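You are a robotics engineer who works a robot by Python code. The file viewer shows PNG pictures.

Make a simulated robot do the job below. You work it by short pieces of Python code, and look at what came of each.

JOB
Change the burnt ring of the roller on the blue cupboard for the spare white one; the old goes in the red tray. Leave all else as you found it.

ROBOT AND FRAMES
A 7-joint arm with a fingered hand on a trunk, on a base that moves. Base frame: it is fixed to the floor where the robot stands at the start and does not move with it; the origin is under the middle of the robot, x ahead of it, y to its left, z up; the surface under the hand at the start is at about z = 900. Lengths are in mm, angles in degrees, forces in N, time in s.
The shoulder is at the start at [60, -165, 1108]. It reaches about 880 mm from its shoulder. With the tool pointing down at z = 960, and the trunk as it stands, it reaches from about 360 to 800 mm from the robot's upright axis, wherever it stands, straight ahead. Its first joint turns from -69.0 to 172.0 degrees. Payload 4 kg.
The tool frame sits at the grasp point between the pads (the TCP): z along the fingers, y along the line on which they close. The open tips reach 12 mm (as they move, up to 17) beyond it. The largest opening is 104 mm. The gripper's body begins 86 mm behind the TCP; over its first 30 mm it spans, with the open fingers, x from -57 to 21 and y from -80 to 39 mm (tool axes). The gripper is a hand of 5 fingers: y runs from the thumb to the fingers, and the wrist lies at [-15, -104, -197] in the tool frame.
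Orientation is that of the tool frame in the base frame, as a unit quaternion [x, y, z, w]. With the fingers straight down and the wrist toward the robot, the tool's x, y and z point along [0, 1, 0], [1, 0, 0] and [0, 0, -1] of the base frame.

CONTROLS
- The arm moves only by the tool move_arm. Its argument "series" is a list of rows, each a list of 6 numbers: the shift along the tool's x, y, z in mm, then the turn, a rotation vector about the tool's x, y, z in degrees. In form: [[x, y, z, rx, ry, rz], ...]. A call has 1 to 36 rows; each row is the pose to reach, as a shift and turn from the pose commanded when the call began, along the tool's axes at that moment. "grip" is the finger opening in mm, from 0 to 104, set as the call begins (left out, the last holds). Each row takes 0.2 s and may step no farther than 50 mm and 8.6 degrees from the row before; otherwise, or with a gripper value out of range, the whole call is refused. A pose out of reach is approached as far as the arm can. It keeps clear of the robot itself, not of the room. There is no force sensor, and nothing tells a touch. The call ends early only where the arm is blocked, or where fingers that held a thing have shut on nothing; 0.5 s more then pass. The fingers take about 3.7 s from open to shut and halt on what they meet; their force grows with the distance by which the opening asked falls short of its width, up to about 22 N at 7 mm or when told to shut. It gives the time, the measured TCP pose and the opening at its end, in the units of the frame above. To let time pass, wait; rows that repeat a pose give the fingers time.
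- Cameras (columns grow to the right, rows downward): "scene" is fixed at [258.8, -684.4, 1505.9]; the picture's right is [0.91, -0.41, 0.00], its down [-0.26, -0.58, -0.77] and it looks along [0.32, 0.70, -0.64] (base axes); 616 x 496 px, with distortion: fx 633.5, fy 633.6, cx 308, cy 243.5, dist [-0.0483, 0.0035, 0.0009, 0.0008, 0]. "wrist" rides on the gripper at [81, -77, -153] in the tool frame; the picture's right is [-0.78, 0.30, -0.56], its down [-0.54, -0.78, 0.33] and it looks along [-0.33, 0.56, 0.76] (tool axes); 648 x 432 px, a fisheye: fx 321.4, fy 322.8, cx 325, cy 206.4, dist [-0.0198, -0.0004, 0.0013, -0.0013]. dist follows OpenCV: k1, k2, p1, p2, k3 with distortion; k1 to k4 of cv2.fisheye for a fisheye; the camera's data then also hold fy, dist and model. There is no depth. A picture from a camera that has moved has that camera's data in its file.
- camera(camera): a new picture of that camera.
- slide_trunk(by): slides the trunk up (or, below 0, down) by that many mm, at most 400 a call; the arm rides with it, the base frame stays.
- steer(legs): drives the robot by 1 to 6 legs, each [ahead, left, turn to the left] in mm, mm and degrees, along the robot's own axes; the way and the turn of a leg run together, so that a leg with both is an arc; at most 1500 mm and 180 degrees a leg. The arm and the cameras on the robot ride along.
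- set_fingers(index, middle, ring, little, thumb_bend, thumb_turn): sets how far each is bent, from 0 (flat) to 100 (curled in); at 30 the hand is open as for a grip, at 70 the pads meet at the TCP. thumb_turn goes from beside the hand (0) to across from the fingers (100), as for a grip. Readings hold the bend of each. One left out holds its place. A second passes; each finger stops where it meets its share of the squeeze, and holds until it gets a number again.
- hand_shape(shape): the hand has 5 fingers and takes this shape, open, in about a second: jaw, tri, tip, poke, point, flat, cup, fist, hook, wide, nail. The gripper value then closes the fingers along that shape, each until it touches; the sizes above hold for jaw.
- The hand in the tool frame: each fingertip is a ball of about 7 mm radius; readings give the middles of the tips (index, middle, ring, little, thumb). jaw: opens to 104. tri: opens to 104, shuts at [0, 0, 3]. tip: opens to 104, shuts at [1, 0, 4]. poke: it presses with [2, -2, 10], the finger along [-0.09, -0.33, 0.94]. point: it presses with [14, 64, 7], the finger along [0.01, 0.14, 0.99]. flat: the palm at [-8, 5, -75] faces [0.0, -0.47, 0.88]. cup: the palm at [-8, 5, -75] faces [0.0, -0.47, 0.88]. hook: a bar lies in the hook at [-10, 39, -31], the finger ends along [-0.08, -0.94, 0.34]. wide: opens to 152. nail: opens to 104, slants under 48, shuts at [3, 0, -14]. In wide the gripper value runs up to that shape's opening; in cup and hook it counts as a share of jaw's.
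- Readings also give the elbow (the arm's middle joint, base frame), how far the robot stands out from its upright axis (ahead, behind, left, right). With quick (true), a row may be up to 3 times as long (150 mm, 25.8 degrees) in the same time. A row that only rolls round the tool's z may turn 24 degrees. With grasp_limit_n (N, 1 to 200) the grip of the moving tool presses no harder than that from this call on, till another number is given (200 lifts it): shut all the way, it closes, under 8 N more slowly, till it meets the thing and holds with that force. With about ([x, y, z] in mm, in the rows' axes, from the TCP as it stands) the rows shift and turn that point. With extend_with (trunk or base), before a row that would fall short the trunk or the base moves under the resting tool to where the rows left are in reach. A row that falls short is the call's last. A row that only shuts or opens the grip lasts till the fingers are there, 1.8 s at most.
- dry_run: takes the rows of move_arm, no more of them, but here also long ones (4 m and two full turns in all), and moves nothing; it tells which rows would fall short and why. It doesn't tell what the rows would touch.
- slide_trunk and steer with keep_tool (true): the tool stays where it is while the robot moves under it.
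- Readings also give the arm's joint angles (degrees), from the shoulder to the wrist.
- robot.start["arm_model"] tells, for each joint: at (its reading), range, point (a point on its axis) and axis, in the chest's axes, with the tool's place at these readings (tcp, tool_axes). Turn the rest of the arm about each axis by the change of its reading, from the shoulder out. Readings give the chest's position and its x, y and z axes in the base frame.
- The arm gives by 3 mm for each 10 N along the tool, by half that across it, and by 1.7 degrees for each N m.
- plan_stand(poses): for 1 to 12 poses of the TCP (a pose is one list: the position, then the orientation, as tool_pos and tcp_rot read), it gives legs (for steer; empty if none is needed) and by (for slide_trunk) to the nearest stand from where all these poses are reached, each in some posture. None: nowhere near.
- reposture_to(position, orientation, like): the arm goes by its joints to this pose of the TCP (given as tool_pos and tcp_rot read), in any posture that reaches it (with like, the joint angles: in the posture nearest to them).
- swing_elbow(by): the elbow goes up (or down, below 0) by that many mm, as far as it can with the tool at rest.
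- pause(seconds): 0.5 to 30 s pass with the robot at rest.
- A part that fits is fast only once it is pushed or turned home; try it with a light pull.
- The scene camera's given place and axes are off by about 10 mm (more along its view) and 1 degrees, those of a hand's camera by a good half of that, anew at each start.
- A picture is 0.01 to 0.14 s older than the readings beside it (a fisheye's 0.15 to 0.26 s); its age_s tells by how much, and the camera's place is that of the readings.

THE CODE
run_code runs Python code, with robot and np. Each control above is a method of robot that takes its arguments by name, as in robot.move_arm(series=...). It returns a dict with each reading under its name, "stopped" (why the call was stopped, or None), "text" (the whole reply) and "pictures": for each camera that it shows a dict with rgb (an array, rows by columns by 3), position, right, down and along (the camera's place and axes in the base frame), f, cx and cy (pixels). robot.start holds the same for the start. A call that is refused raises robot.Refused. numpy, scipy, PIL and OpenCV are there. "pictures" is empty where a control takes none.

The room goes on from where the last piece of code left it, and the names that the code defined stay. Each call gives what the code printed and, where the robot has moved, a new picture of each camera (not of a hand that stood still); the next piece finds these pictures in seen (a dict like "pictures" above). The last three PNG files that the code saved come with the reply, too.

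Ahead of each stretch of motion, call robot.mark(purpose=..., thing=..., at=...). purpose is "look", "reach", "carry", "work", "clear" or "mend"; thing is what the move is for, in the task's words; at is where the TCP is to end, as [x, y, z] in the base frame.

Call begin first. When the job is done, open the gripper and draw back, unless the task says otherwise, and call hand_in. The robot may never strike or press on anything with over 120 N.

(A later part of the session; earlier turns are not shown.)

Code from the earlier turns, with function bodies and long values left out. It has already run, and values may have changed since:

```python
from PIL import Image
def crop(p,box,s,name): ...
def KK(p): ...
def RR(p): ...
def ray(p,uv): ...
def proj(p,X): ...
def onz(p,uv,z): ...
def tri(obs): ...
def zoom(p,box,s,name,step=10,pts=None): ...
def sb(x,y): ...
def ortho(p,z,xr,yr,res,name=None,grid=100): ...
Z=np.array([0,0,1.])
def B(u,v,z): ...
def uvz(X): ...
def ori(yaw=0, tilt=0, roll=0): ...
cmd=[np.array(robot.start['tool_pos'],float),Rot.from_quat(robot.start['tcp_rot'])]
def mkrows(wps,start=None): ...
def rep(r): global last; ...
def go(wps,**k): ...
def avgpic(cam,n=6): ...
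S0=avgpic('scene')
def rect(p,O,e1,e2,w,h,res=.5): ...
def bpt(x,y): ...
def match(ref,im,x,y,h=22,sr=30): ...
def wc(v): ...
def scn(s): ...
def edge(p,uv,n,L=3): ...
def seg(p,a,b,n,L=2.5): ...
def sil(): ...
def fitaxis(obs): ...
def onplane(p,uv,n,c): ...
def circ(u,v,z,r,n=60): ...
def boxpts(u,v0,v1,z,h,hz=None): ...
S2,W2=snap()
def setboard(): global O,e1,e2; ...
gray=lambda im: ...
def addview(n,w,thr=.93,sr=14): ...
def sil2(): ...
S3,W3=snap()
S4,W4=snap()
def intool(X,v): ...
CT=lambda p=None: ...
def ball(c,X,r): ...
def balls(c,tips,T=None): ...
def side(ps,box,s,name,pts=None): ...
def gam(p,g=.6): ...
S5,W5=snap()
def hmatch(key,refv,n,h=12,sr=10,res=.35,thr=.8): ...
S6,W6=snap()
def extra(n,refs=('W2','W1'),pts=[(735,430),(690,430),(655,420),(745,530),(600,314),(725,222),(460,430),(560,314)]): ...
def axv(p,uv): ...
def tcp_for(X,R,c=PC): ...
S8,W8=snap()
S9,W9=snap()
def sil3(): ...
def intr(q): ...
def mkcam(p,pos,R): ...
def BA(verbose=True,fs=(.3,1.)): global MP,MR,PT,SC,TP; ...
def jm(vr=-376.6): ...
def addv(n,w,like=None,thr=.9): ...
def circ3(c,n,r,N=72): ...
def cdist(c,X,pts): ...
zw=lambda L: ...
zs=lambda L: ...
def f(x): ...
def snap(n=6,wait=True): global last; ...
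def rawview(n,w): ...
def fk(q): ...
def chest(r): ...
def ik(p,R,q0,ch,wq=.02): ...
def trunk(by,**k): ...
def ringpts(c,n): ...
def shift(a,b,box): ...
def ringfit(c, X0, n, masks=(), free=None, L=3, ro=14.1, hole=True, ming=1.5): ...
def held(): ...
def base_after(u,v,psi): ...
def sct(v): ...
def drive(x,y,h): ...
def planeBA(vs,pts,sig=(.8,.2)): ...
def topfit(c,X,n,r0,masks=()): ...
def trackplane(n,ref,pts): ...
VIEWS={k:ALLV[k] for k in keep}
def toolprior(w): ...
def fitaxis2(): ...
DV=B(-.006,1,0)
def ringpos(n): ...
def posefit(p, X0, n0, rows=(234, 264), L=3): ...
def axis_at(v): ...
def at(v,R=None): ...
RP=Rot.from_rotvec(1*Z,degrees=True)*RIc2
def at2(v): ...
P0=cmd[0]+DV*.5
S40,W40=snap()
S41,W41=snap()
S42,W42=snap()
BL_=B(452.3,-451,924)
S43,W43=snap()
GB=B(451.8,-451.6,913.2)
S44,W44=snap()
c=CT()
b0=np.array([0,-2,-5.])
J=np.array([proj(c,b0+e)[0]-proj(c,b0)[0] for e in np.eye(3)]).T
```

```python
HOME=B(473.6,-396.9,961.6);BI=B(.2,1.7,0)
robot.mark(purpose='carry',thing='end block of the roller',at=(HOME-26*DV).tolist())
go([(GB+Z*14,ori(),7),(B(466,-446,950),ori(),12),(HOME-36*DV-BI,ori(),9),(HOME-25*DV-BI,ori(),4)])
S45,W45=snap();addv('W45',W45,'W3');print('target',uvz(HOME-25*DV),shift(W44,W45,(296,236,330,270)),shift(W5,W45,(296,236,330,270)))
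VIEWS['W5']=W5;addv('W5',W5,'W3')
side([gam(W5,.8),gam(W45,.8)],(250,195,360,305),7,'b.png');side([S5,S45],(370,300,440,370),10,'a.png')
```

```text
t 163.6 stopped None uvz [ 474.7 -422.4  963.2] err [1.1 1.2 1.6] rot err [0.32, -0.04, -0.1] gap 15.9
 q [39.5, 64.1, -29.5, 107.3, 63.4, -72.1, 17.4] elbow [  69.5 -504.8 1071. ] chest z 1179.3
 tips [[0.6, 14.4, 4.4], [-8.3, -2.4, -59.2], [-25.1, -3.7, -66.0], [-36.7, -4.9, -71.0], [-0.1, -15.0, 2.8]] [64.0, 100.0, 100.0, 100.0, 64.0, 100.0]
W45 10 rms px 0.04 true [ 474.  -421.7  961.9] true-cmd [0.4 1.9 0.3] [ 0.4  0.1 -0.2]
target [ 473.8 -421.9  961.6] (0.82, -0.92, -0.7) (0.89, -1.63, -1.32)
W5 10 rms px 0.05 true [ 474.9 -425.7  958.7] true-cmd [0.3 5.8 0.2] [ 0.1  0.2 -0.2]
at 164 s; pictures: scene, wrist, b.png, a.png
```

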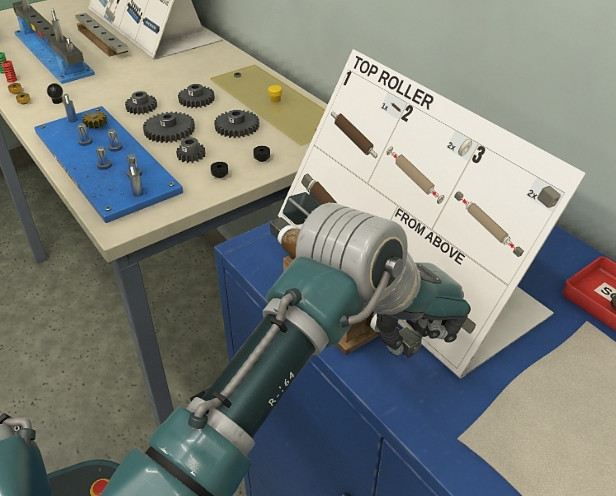

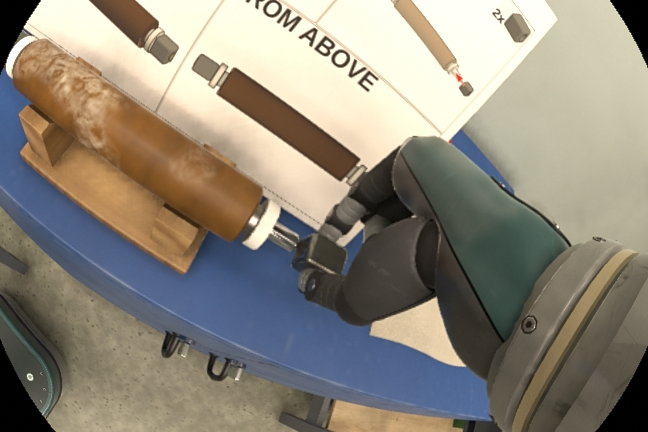

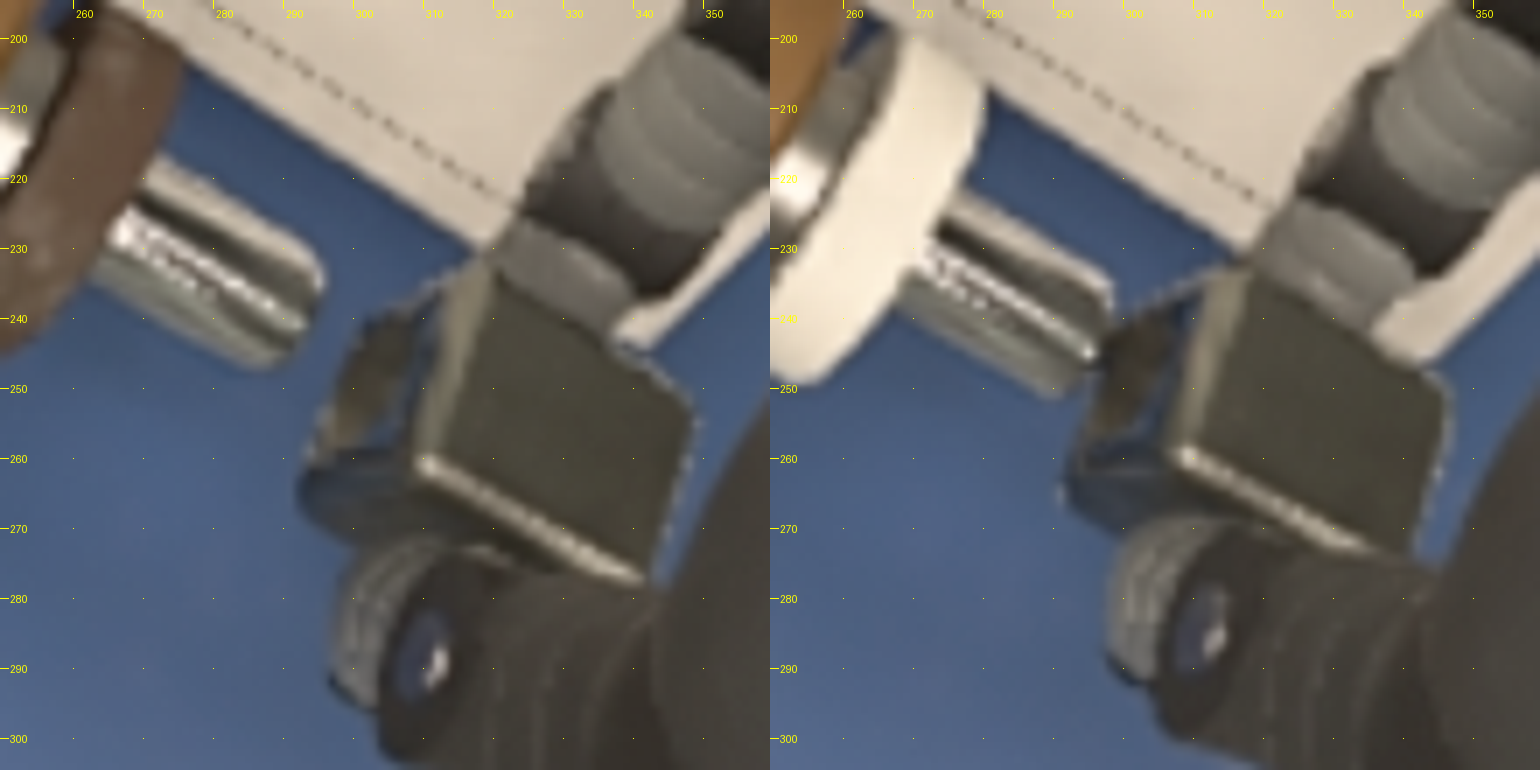

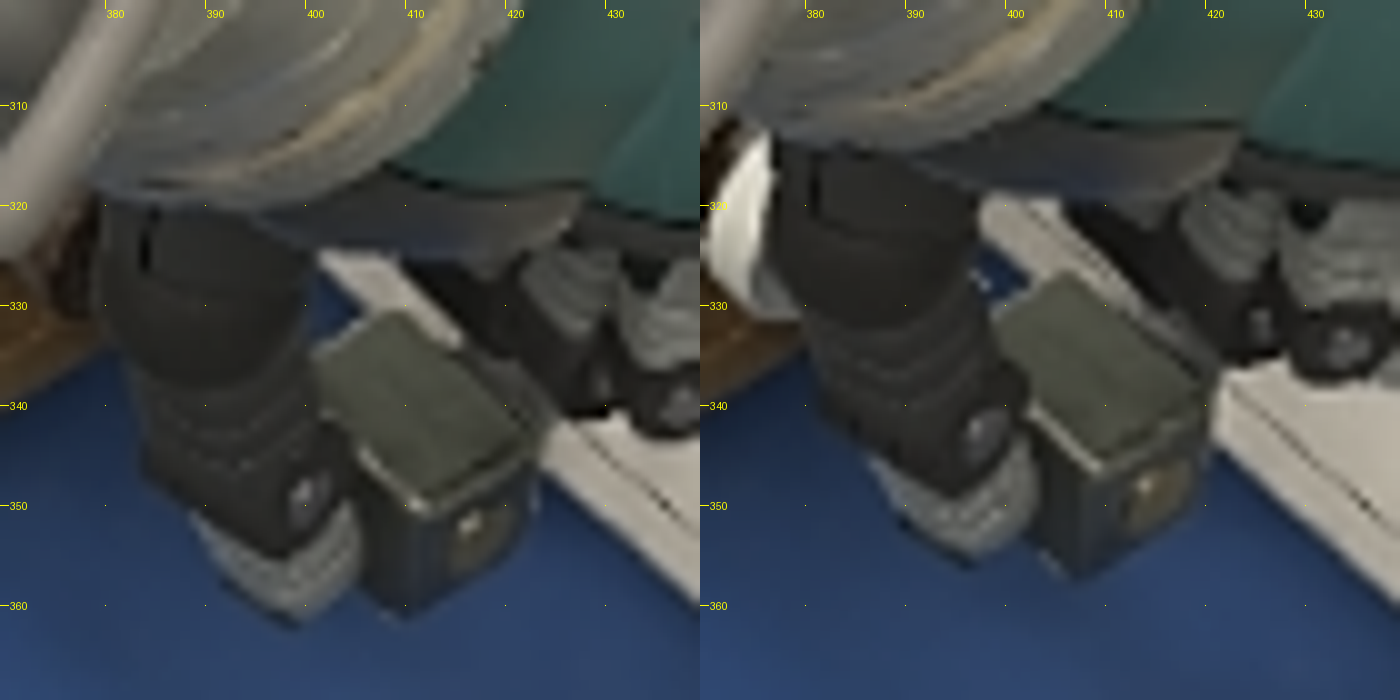

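```python
HOME=B(473.3,-397.4,961.6);BI=B(.4,1.9,.3)
robot.mark(purpose='work',thing='end block of the roller',at=HOME.tolist())
go([(HOME-22*DV-BI,ori(),1.5),(HOME-14*DV-BI,ori(),1.6)])
S46,W46=snap();addv('W46',W46,'W3');print('target',uvz(HOME-14*DV),shift(W45,W46,(310,236,346,272)))
side([gam(W45,.8),gam(W46,.8)],(250,195,360,305),7,'b.png');side([S45,S46],(370,300,440,370),10,'a.png')
```

```text
t 166.1 stopped None uvz [ 472.7 -413.2  961.7] err [-0.3  0.1  0.4] rot err [0.34, 0.13, -0.1] gap 15.8
 q [39.6, 63.6, -29.9, 108.7, 62.4, -72.8, 19.0] elbow [  71.3 -505.4 1065.9] chest z 1179.3
 tips [[0.5, 15.2, 4.3], [-8.3, -2.4, -59.2], [-25.1, -3.7, -66.0], [-36.7, -4.9, -71.0], [0.8, -15.1, 2.8]] [64.0, 100.0, 100.0, 100.0, 63.0, 100.0]
W46 10 rms px 0.04 true [ 472.7 -412.   961.4] true-cmd [-0.3  1.3  0.1] [ 0.4  0.1 -0.1]
target [ 473.4 -411.4  961.6] (0.95, 1.01, -0.78)
at 167 s; pictures: scene, wrist, b.png, a.png
```

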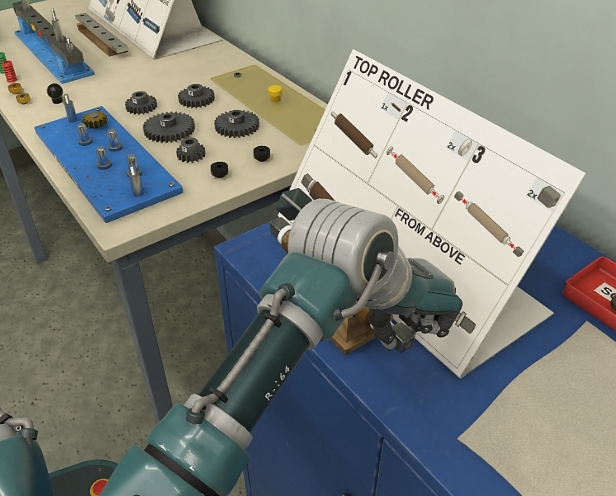

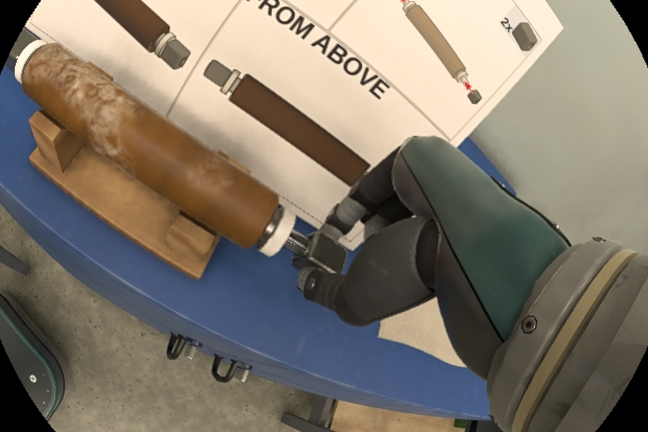

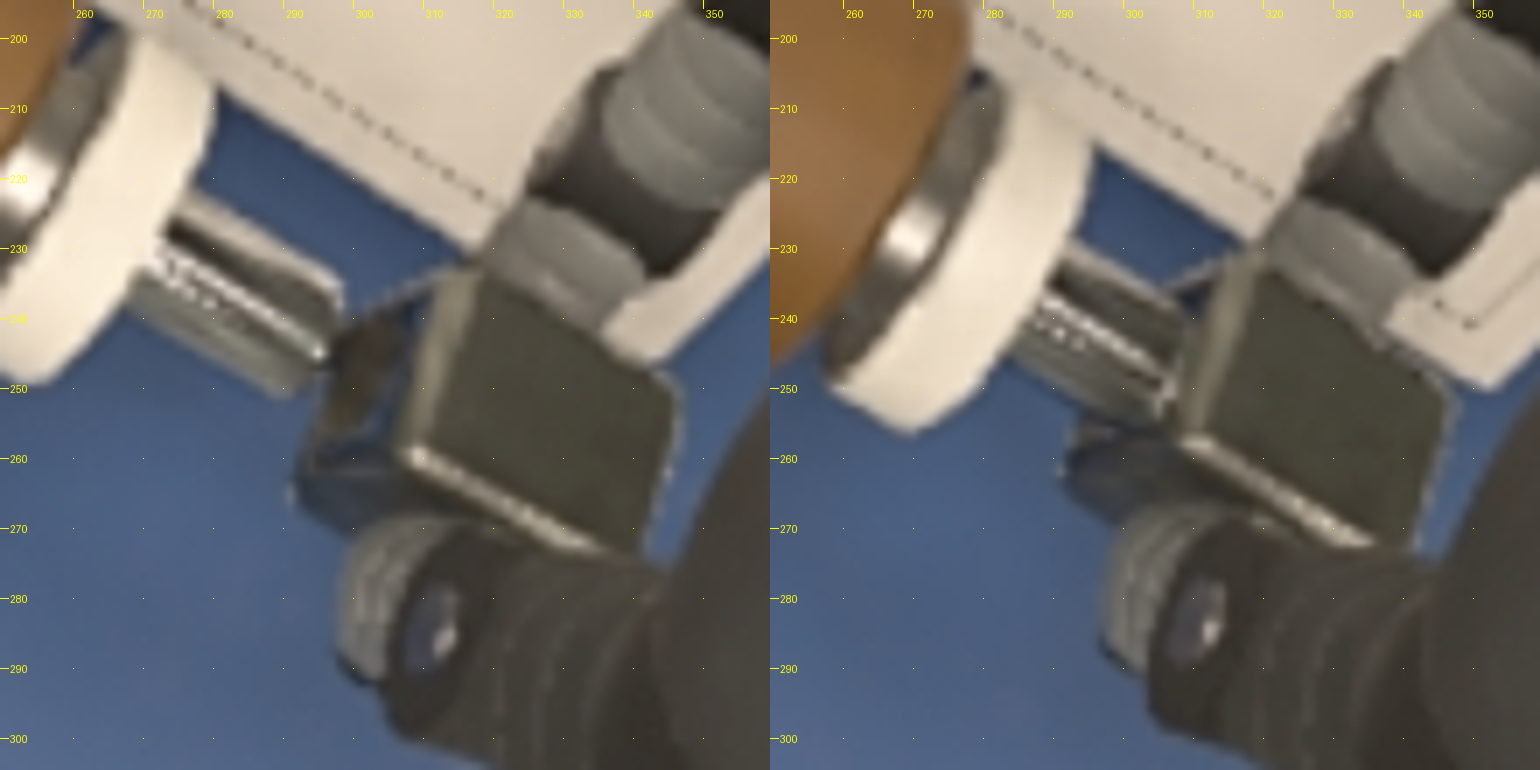

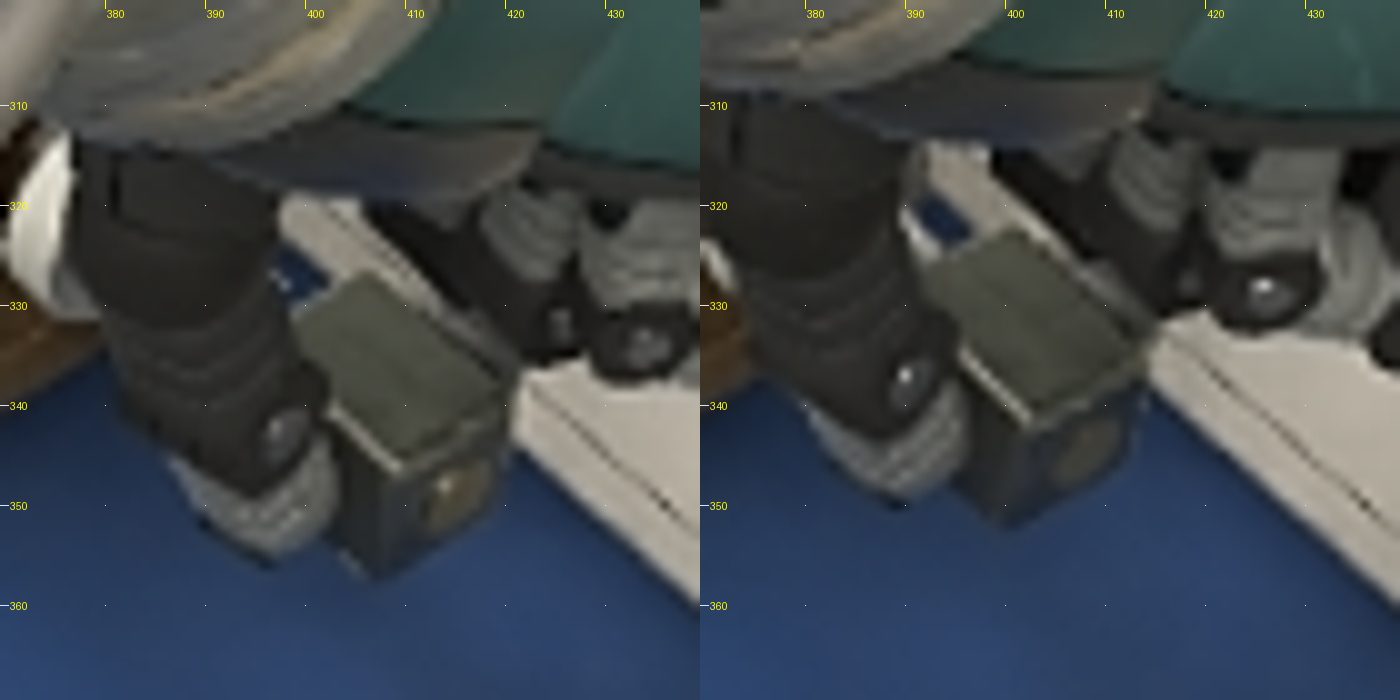

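```python
HOME=B(473.3,-397.4,961.9);BI=B(-.2,1.6,.1)
go([(HOME-11*DV-BI,ori(),1.5),(HOME-3*DV-BI,ori(),2),(HOME+1.0*DV-BI,ori(),1.4)])
S47,W47=snap();addv('W47',W47,'W3');print('target',uvz(HOME),shift(W45,W47,(318,240,348,270)),'scene vs start',shift(S3,S47,(386,321,408,343)))
side([gam(W3,.8),gam(W47,.8)],(250,195,360,305),7,'b.png');side([S3,S47],(355,290,425,360),10,'a.png')
```

```text
t 169.1 stopped None uvz [ 473.  -398.3  963.3] err [-0.5 -0.3  1.5] rot err [0.25, 0.05, -0.26] gap 15.5
 q [40.3, 62.2, -30.6, 110.3, 60.8, -74.4, 21.2] elbow [  78.4 -502.6 1064.9] chest z 1180.6
 tips [[0.4, 14.1, 4.2], [-8.3, -2.4, -59.2], [-25.1, -3.7, -66.0], [-36.7, -4.9, -71.0], [1.2, -15.7, 1.2]] [64.0, 100.0, 100.0, 100.0, 63.0, 100.0]
W47 12 rms px 0.04 true [ 473.5 -397.3  962. ] true-cmd [-0.   0.7  0.2] [ 0.3  0.1 -0.2]
target [ 473.3 -397.4  961.9] (0.9, 0.57, 0.42) scene vs start (0.77, -0.02, -1.83)
at 170 s; pictures: scene, wrist, b.png, a.png
```

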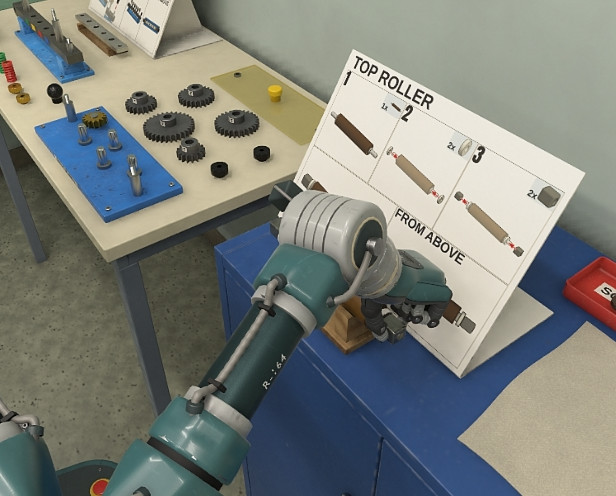

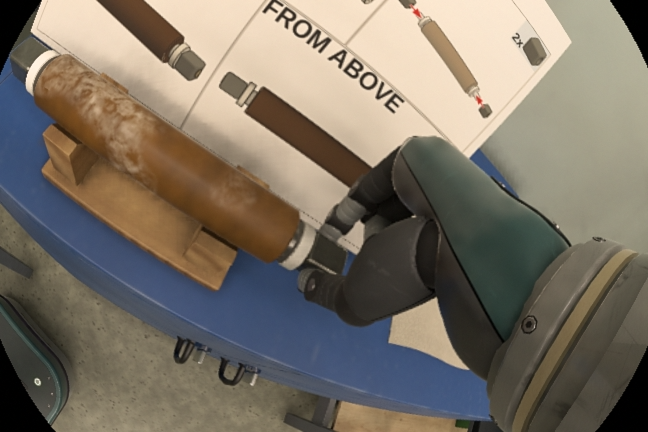

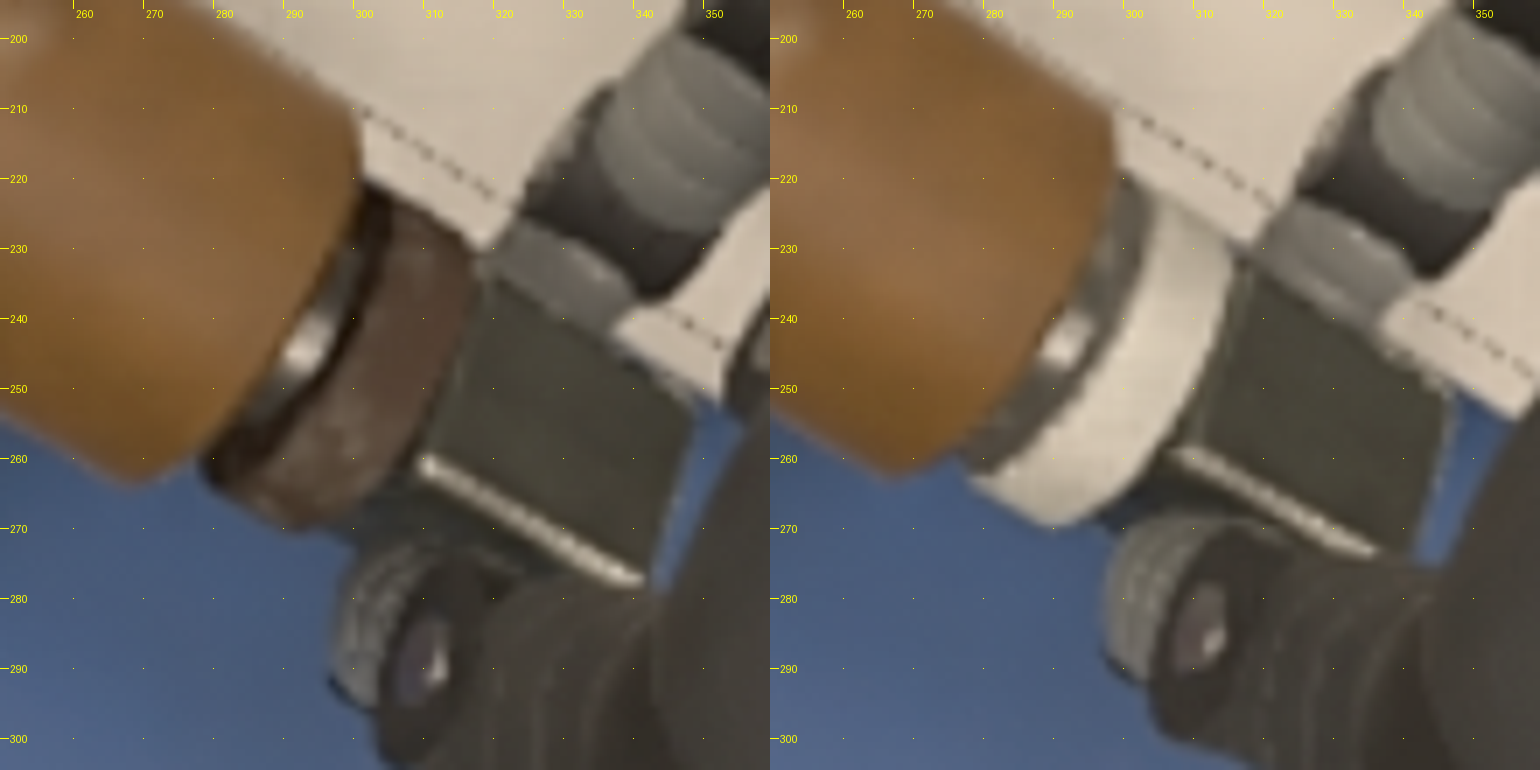

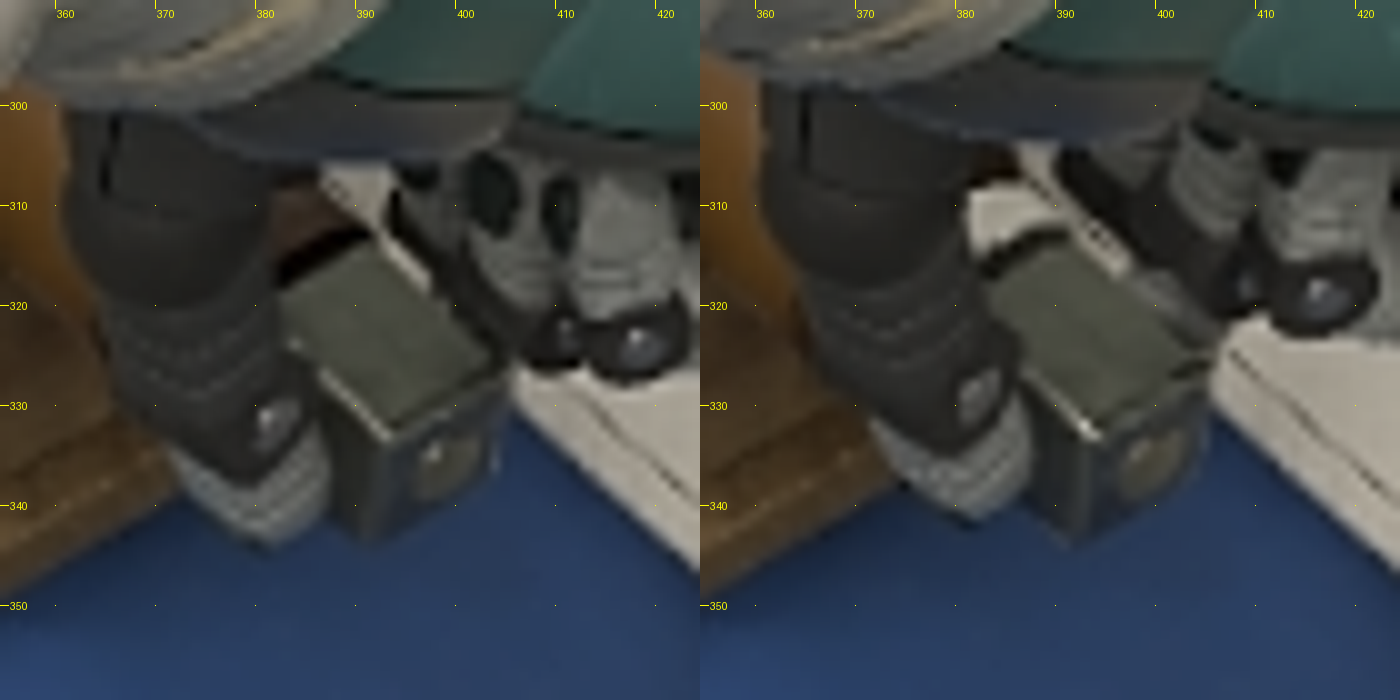

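```python
go([(HOME+3.2*DV-BI,ori(),.8)])
S48,W48=snap();addv('W48',W48,'W3')
go([(HOME-1.2*DV-BI,ori(),1.1)])
S49,W49=snap();addv('W49',W49,'W3')
for s_,w_ in ((S47,W47),(S48,W48),(S49,W49)):
    print('block end vs start',shift(S2,s_,(391,329,405,343)),'in hand',shift(W47,w_,(322,240,350,268)),'ring in wrist',shift(W47,w_,(274,218,310,254)),'far end',shift(S3,s_,(262,218,278,234)))
side([gam(W48,.8),gam(W49,.8)],(250,195,360,305),7,'b.png');side([S48,S49],(355,290,425,360),10,'a.png')
```

```text
t 170.4 stopped None uvz [ 473.3 -396.3  962.8] err [-0.2 -0.5  1. ] rot err [0.25, 0.05, -0.26] gap 15.5
 q [40.3, 62.2, -30.6, 110.6, 60.6, -74.4, 21.6] elbow [  78.4 -502.6 1064.9] chest z 1180.6
 tips [[0.4, 14.1, 4.2], [-8.3, -2.4, -59.2], [-25.1, -3.7, -66.0], [-36.7, -4.9, -71.0], [0.5, -16.0, 2.5]] [65.0, 100.0, 100.0, 100.0, 63.0, 100.0]
W48 12 rms px 0.04 true [ 473.7 -395.9  962.1] true-cmd [ 0.2 -0.1  0.3] [ 0.3  0.1 -0.3]
t 172.3 stopped None uvz [ 473.1 -398.7  961.8] err [-0.4  1.5  0. ] rot err [0.25, 0.05, -0.1] gap 15.7
 q [40.1, 62.4, -30.5, 110.1, 61.1, -74.0, 20.9] elbow [  78.2 -501.4 1063. ] chest z 1179.7
 tips [[0.4, 14.1, 4.2], [-8.3, -2.4, -59.2], [-25.1, -3.7, -66.0], [-36.7, -4.9, -71.0], [0.7, -15.8, 3.3]] [65.0, 100.0, 100.0, 100.0, 63.0, 100.0]
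W49 12 rms px 0.04 true [ 473.8 -397.7  961.8] true-cmd [0.3 2.5 0. ] [ 0.4  0.  -0.1]
block end vs start (0.89, 0.32, -0.23) in hand (1.0, 0.1, -0.08) ring in wrist (1.0, -0.15, -0.12) far end (0.92, -0.98, -0.25)
block end vs start (0.84, 0.05, -0.09) in hand (0.99, -0.92, 0.12) ring in wrist (0.99, 0.99, 1.78) far end (0.77, -1.5, 0.02)
block end vs start (0.91, -0.21, -0.1) in hand (0.99, -1.12, -0.01) ring in wrist (0.99, -1.22, -0.26) far end (0.91, -1.04, -0.37)
at 173 s; pictures: scene, wrist, b.png, a.png
```

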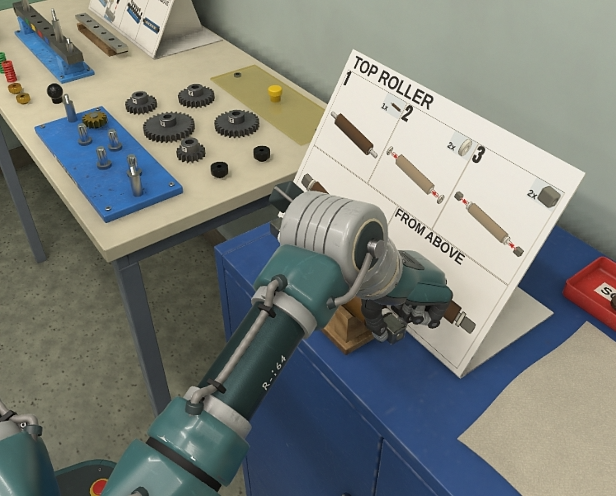

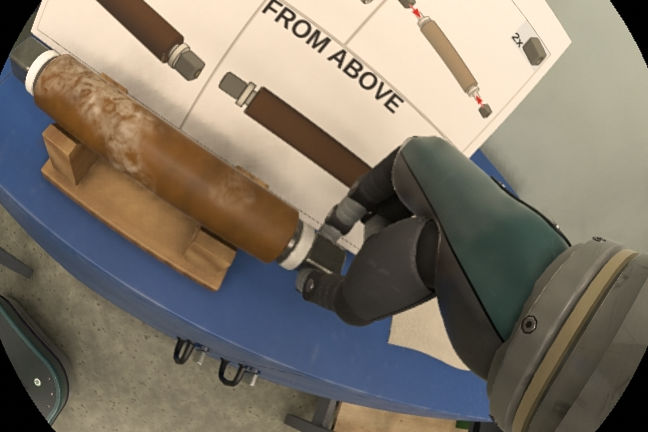

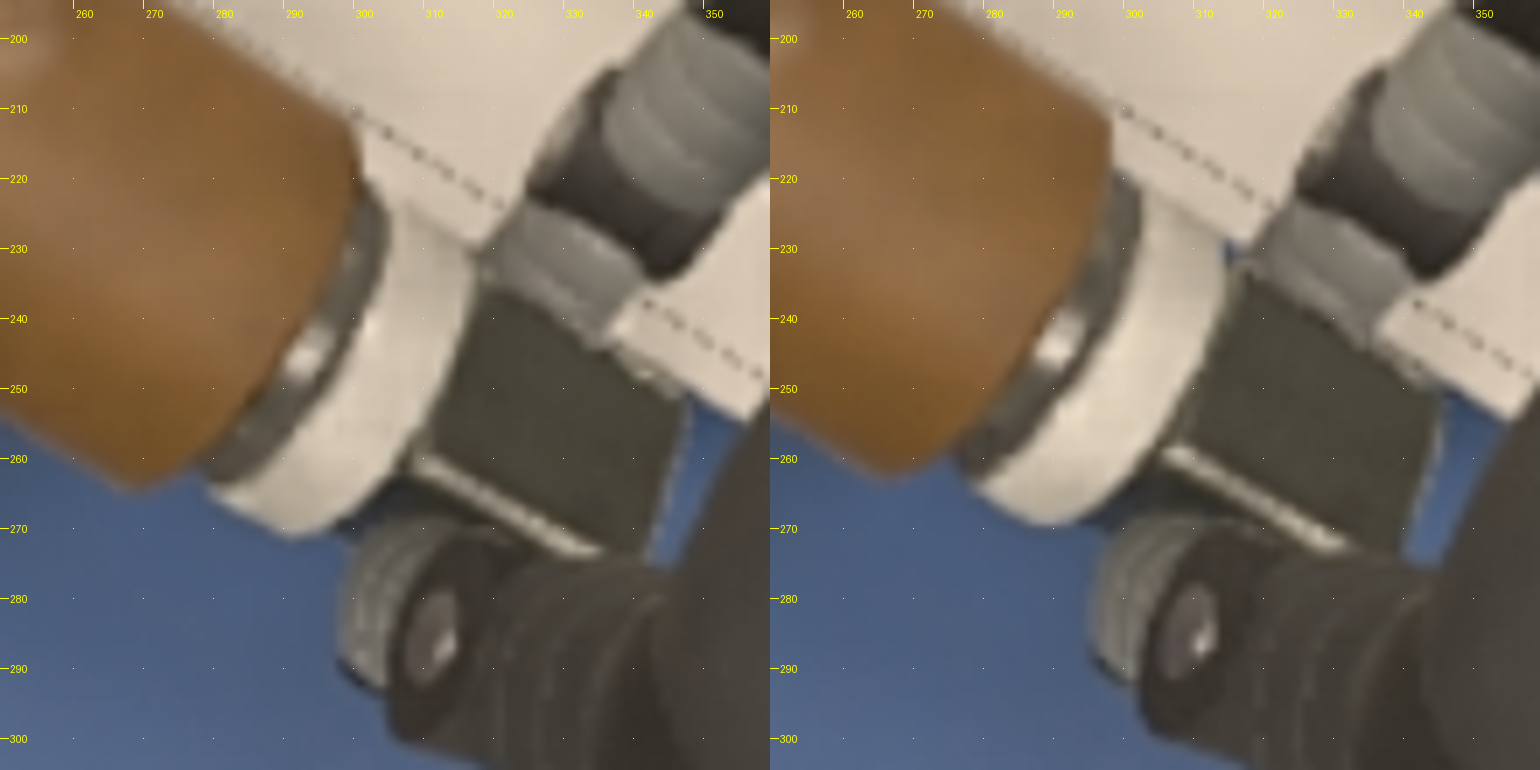

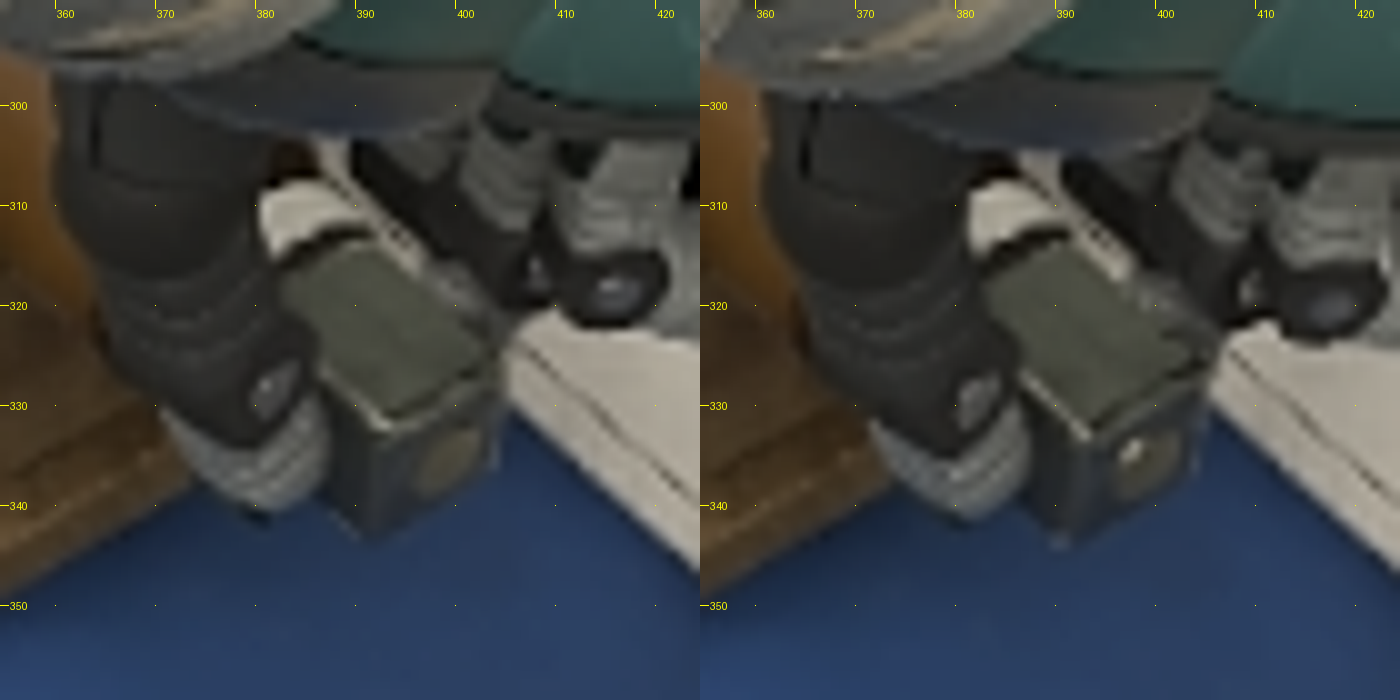

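```python
END=B(420,-520,1060)
robot.mark(purpose='clear',thing='end block of the roller',at=END.tolist())
go([(HOME+.6*DV-BI,ori())],grip=60)
if last['finger_gap']<40: rep(robot.pause(seconds=.8))
go([(HOME+B(0,-6,32),ori(),12),(B(455,-440,1030),ori(0,12),22),(END,ori(0,35),24)])
S50,W50=snap()
side([S0,S50],(250,195,430,375),4.4,'a.png');side([S0,S50],(500,215,616,345),6,'b.png')
Image.fromarray(W50['rgb']).resize((1296,864),Image.BICUBIC).save('c.png')
for n,b in dict(block=(386,322,408,344),stand=(330,330,360,360),roller=(296,244,326,274),board=(400,205,440,245),tray=(558,268,588,298),cloth=(448,425,474,451)).items(): print(n,shift(S0,S50,b))
```

```text
t 173.4 stopped None uvz [ 473.2 -398.3  963. ] err [-0.3  0.1  1.2] rot err [0.25, 0.05, -0.1] gap 18.9
 q [40.2, 62.3, -30.5, 110.1, 61.0, -74.1, 21.0] elbow [  78.2 -501.4 1063. ] chest z 1180.3
 tips [[0.6, 15.1, 4.3], [-8.3, -2.4, -59.2], [-25.1, -3.7, -66.0], [-36.7, -4.9, -71.0], [1.0, -19.5, 3.3]] [63.0, 100.0, 100.0, 100.0, 62.0, 100.0]
t 174.2 stopped None uvz [ 473.2 -398.4  963. ] err [-0.3 -0.   1.2] rot err [0.25, 0.05, -0.26] gap 57.0
 q [40.2, 62.4, -30.5, 110.2, 61.0, -74.1, 21.1] elbow [  78.2 -501.4 1063. ] chest z 1180.3
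 tips [[0.1, 36.8, 4.2], [-8.4, -3.5, -47.9], [-25.8, -7.4, -57.1], [-37.7, -7.6, -63.7], [0.2, -38.0, 2.8]] [47.0, 94.0, 96.0, 98.0, 51.0, 100.0]
t 176.7 stopped None uvz [ 420.6 -520.5 1060.8] err [ 0.6 -0.5  0.8] rot err [0.07, -0.19, -0.15] gap 59.7
 q [38.3, 70.7, -12.5, 78.0, 108.0, -82.6, -2.7] elbow [  40.6 -518.1 1103.2] chest z 1181.1
 tips [[0.1, 36.8, 4.2], [-9.0, -3.7, -47.1], [-25.4, -6.9, -55.7], [-36.4, -7.2, -61.7], [0.2, -38.0, 2.8]] [47.0, 93.0, 95.0, 96.0, 47.0, 100.0]
block (0.99, -0.05, -0.07)
stand (0.98, -0.2, -0.1)
roller (0.99, 0.02, -0.08)
board (0.61, -0.35, 0.21)
tray (1.0, -0.05, 0.08)
cloth (0.84, 7.28, -5.37)
at 177 s; pictures: scene, wrist, a.png, b.png, c.png
```

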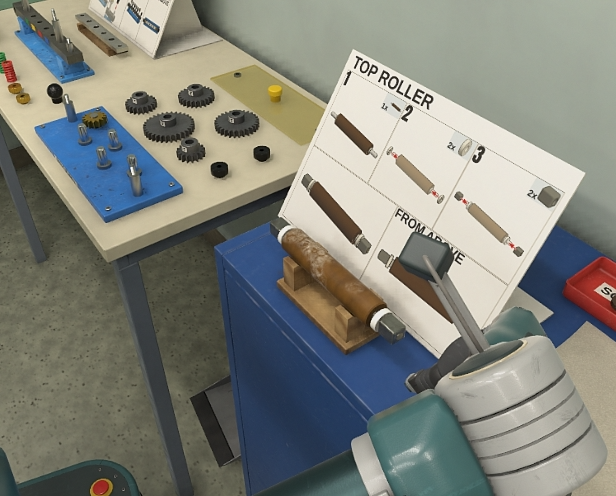

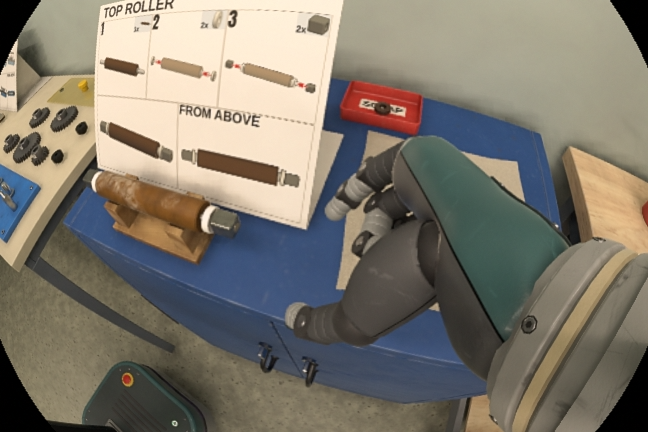

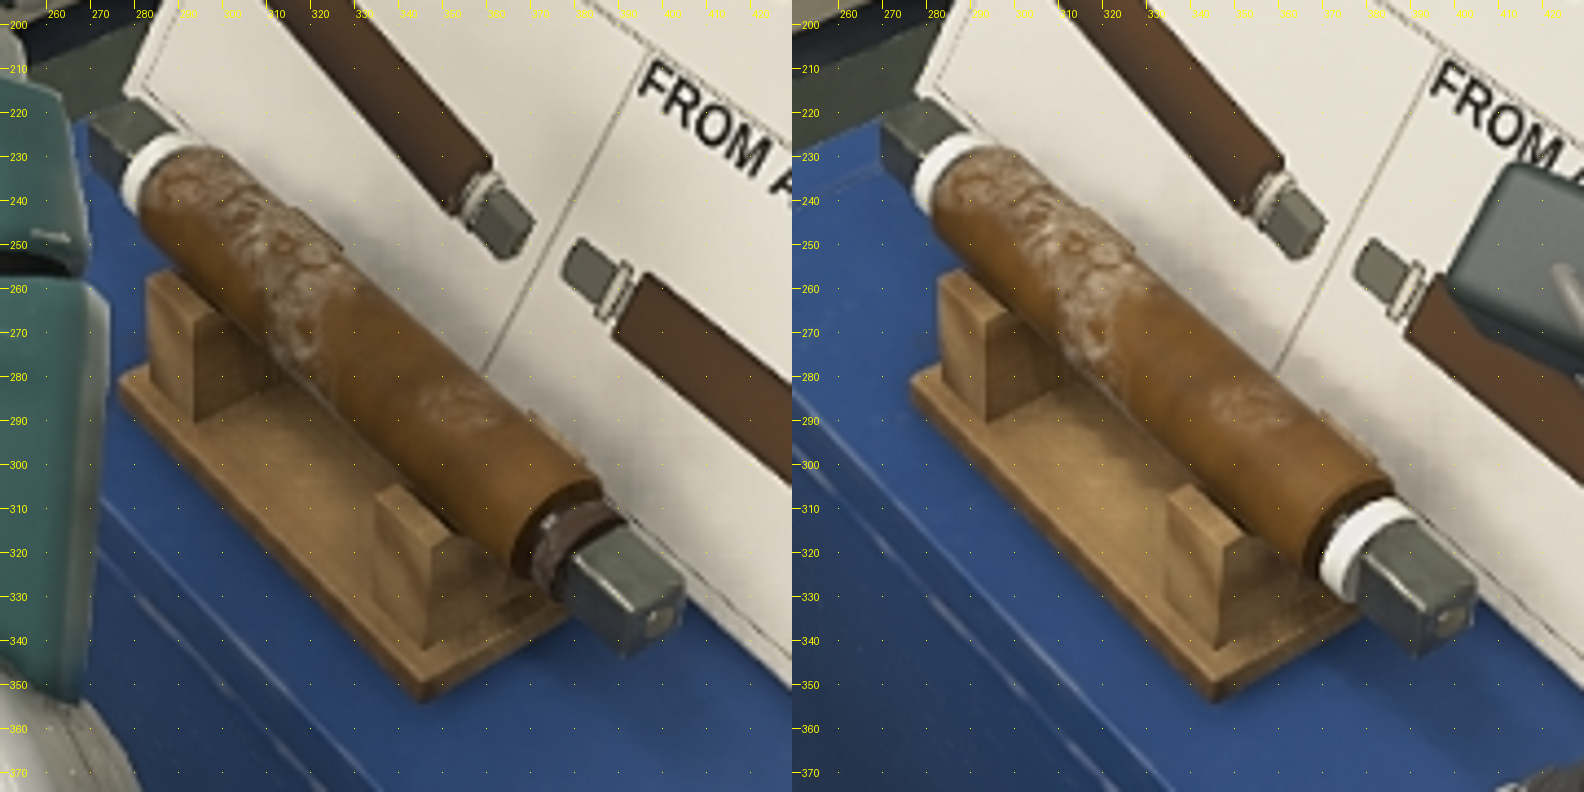

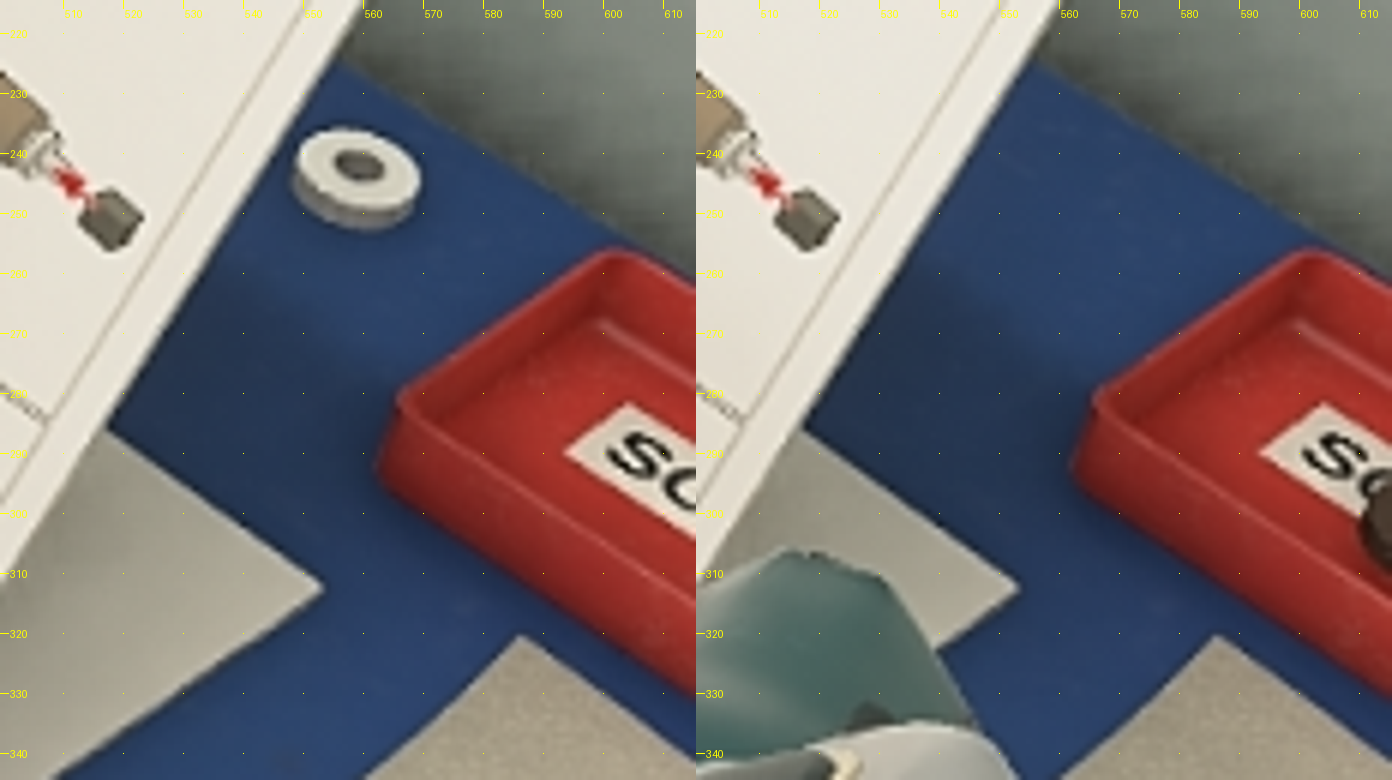

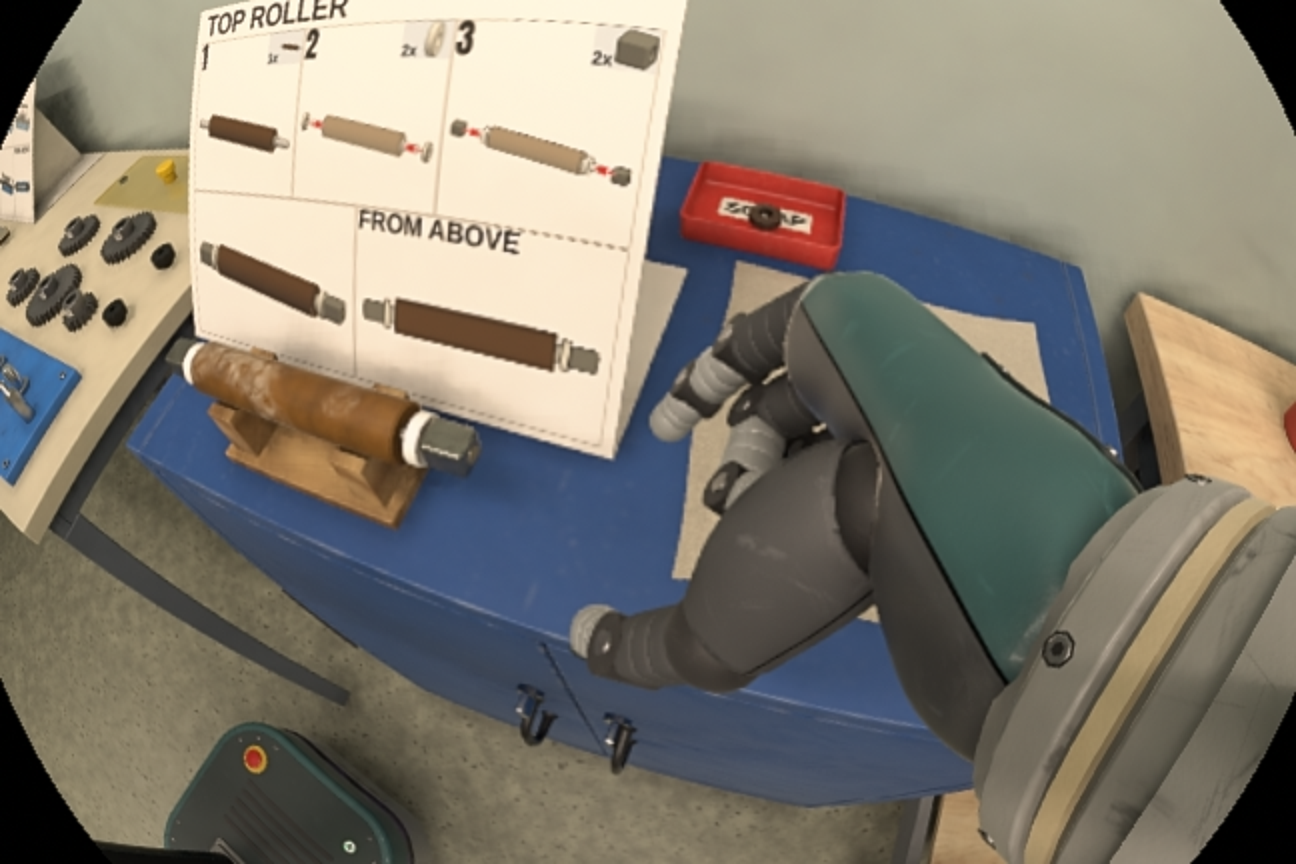

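Request:
hand_in()

```text
Handed in.
```

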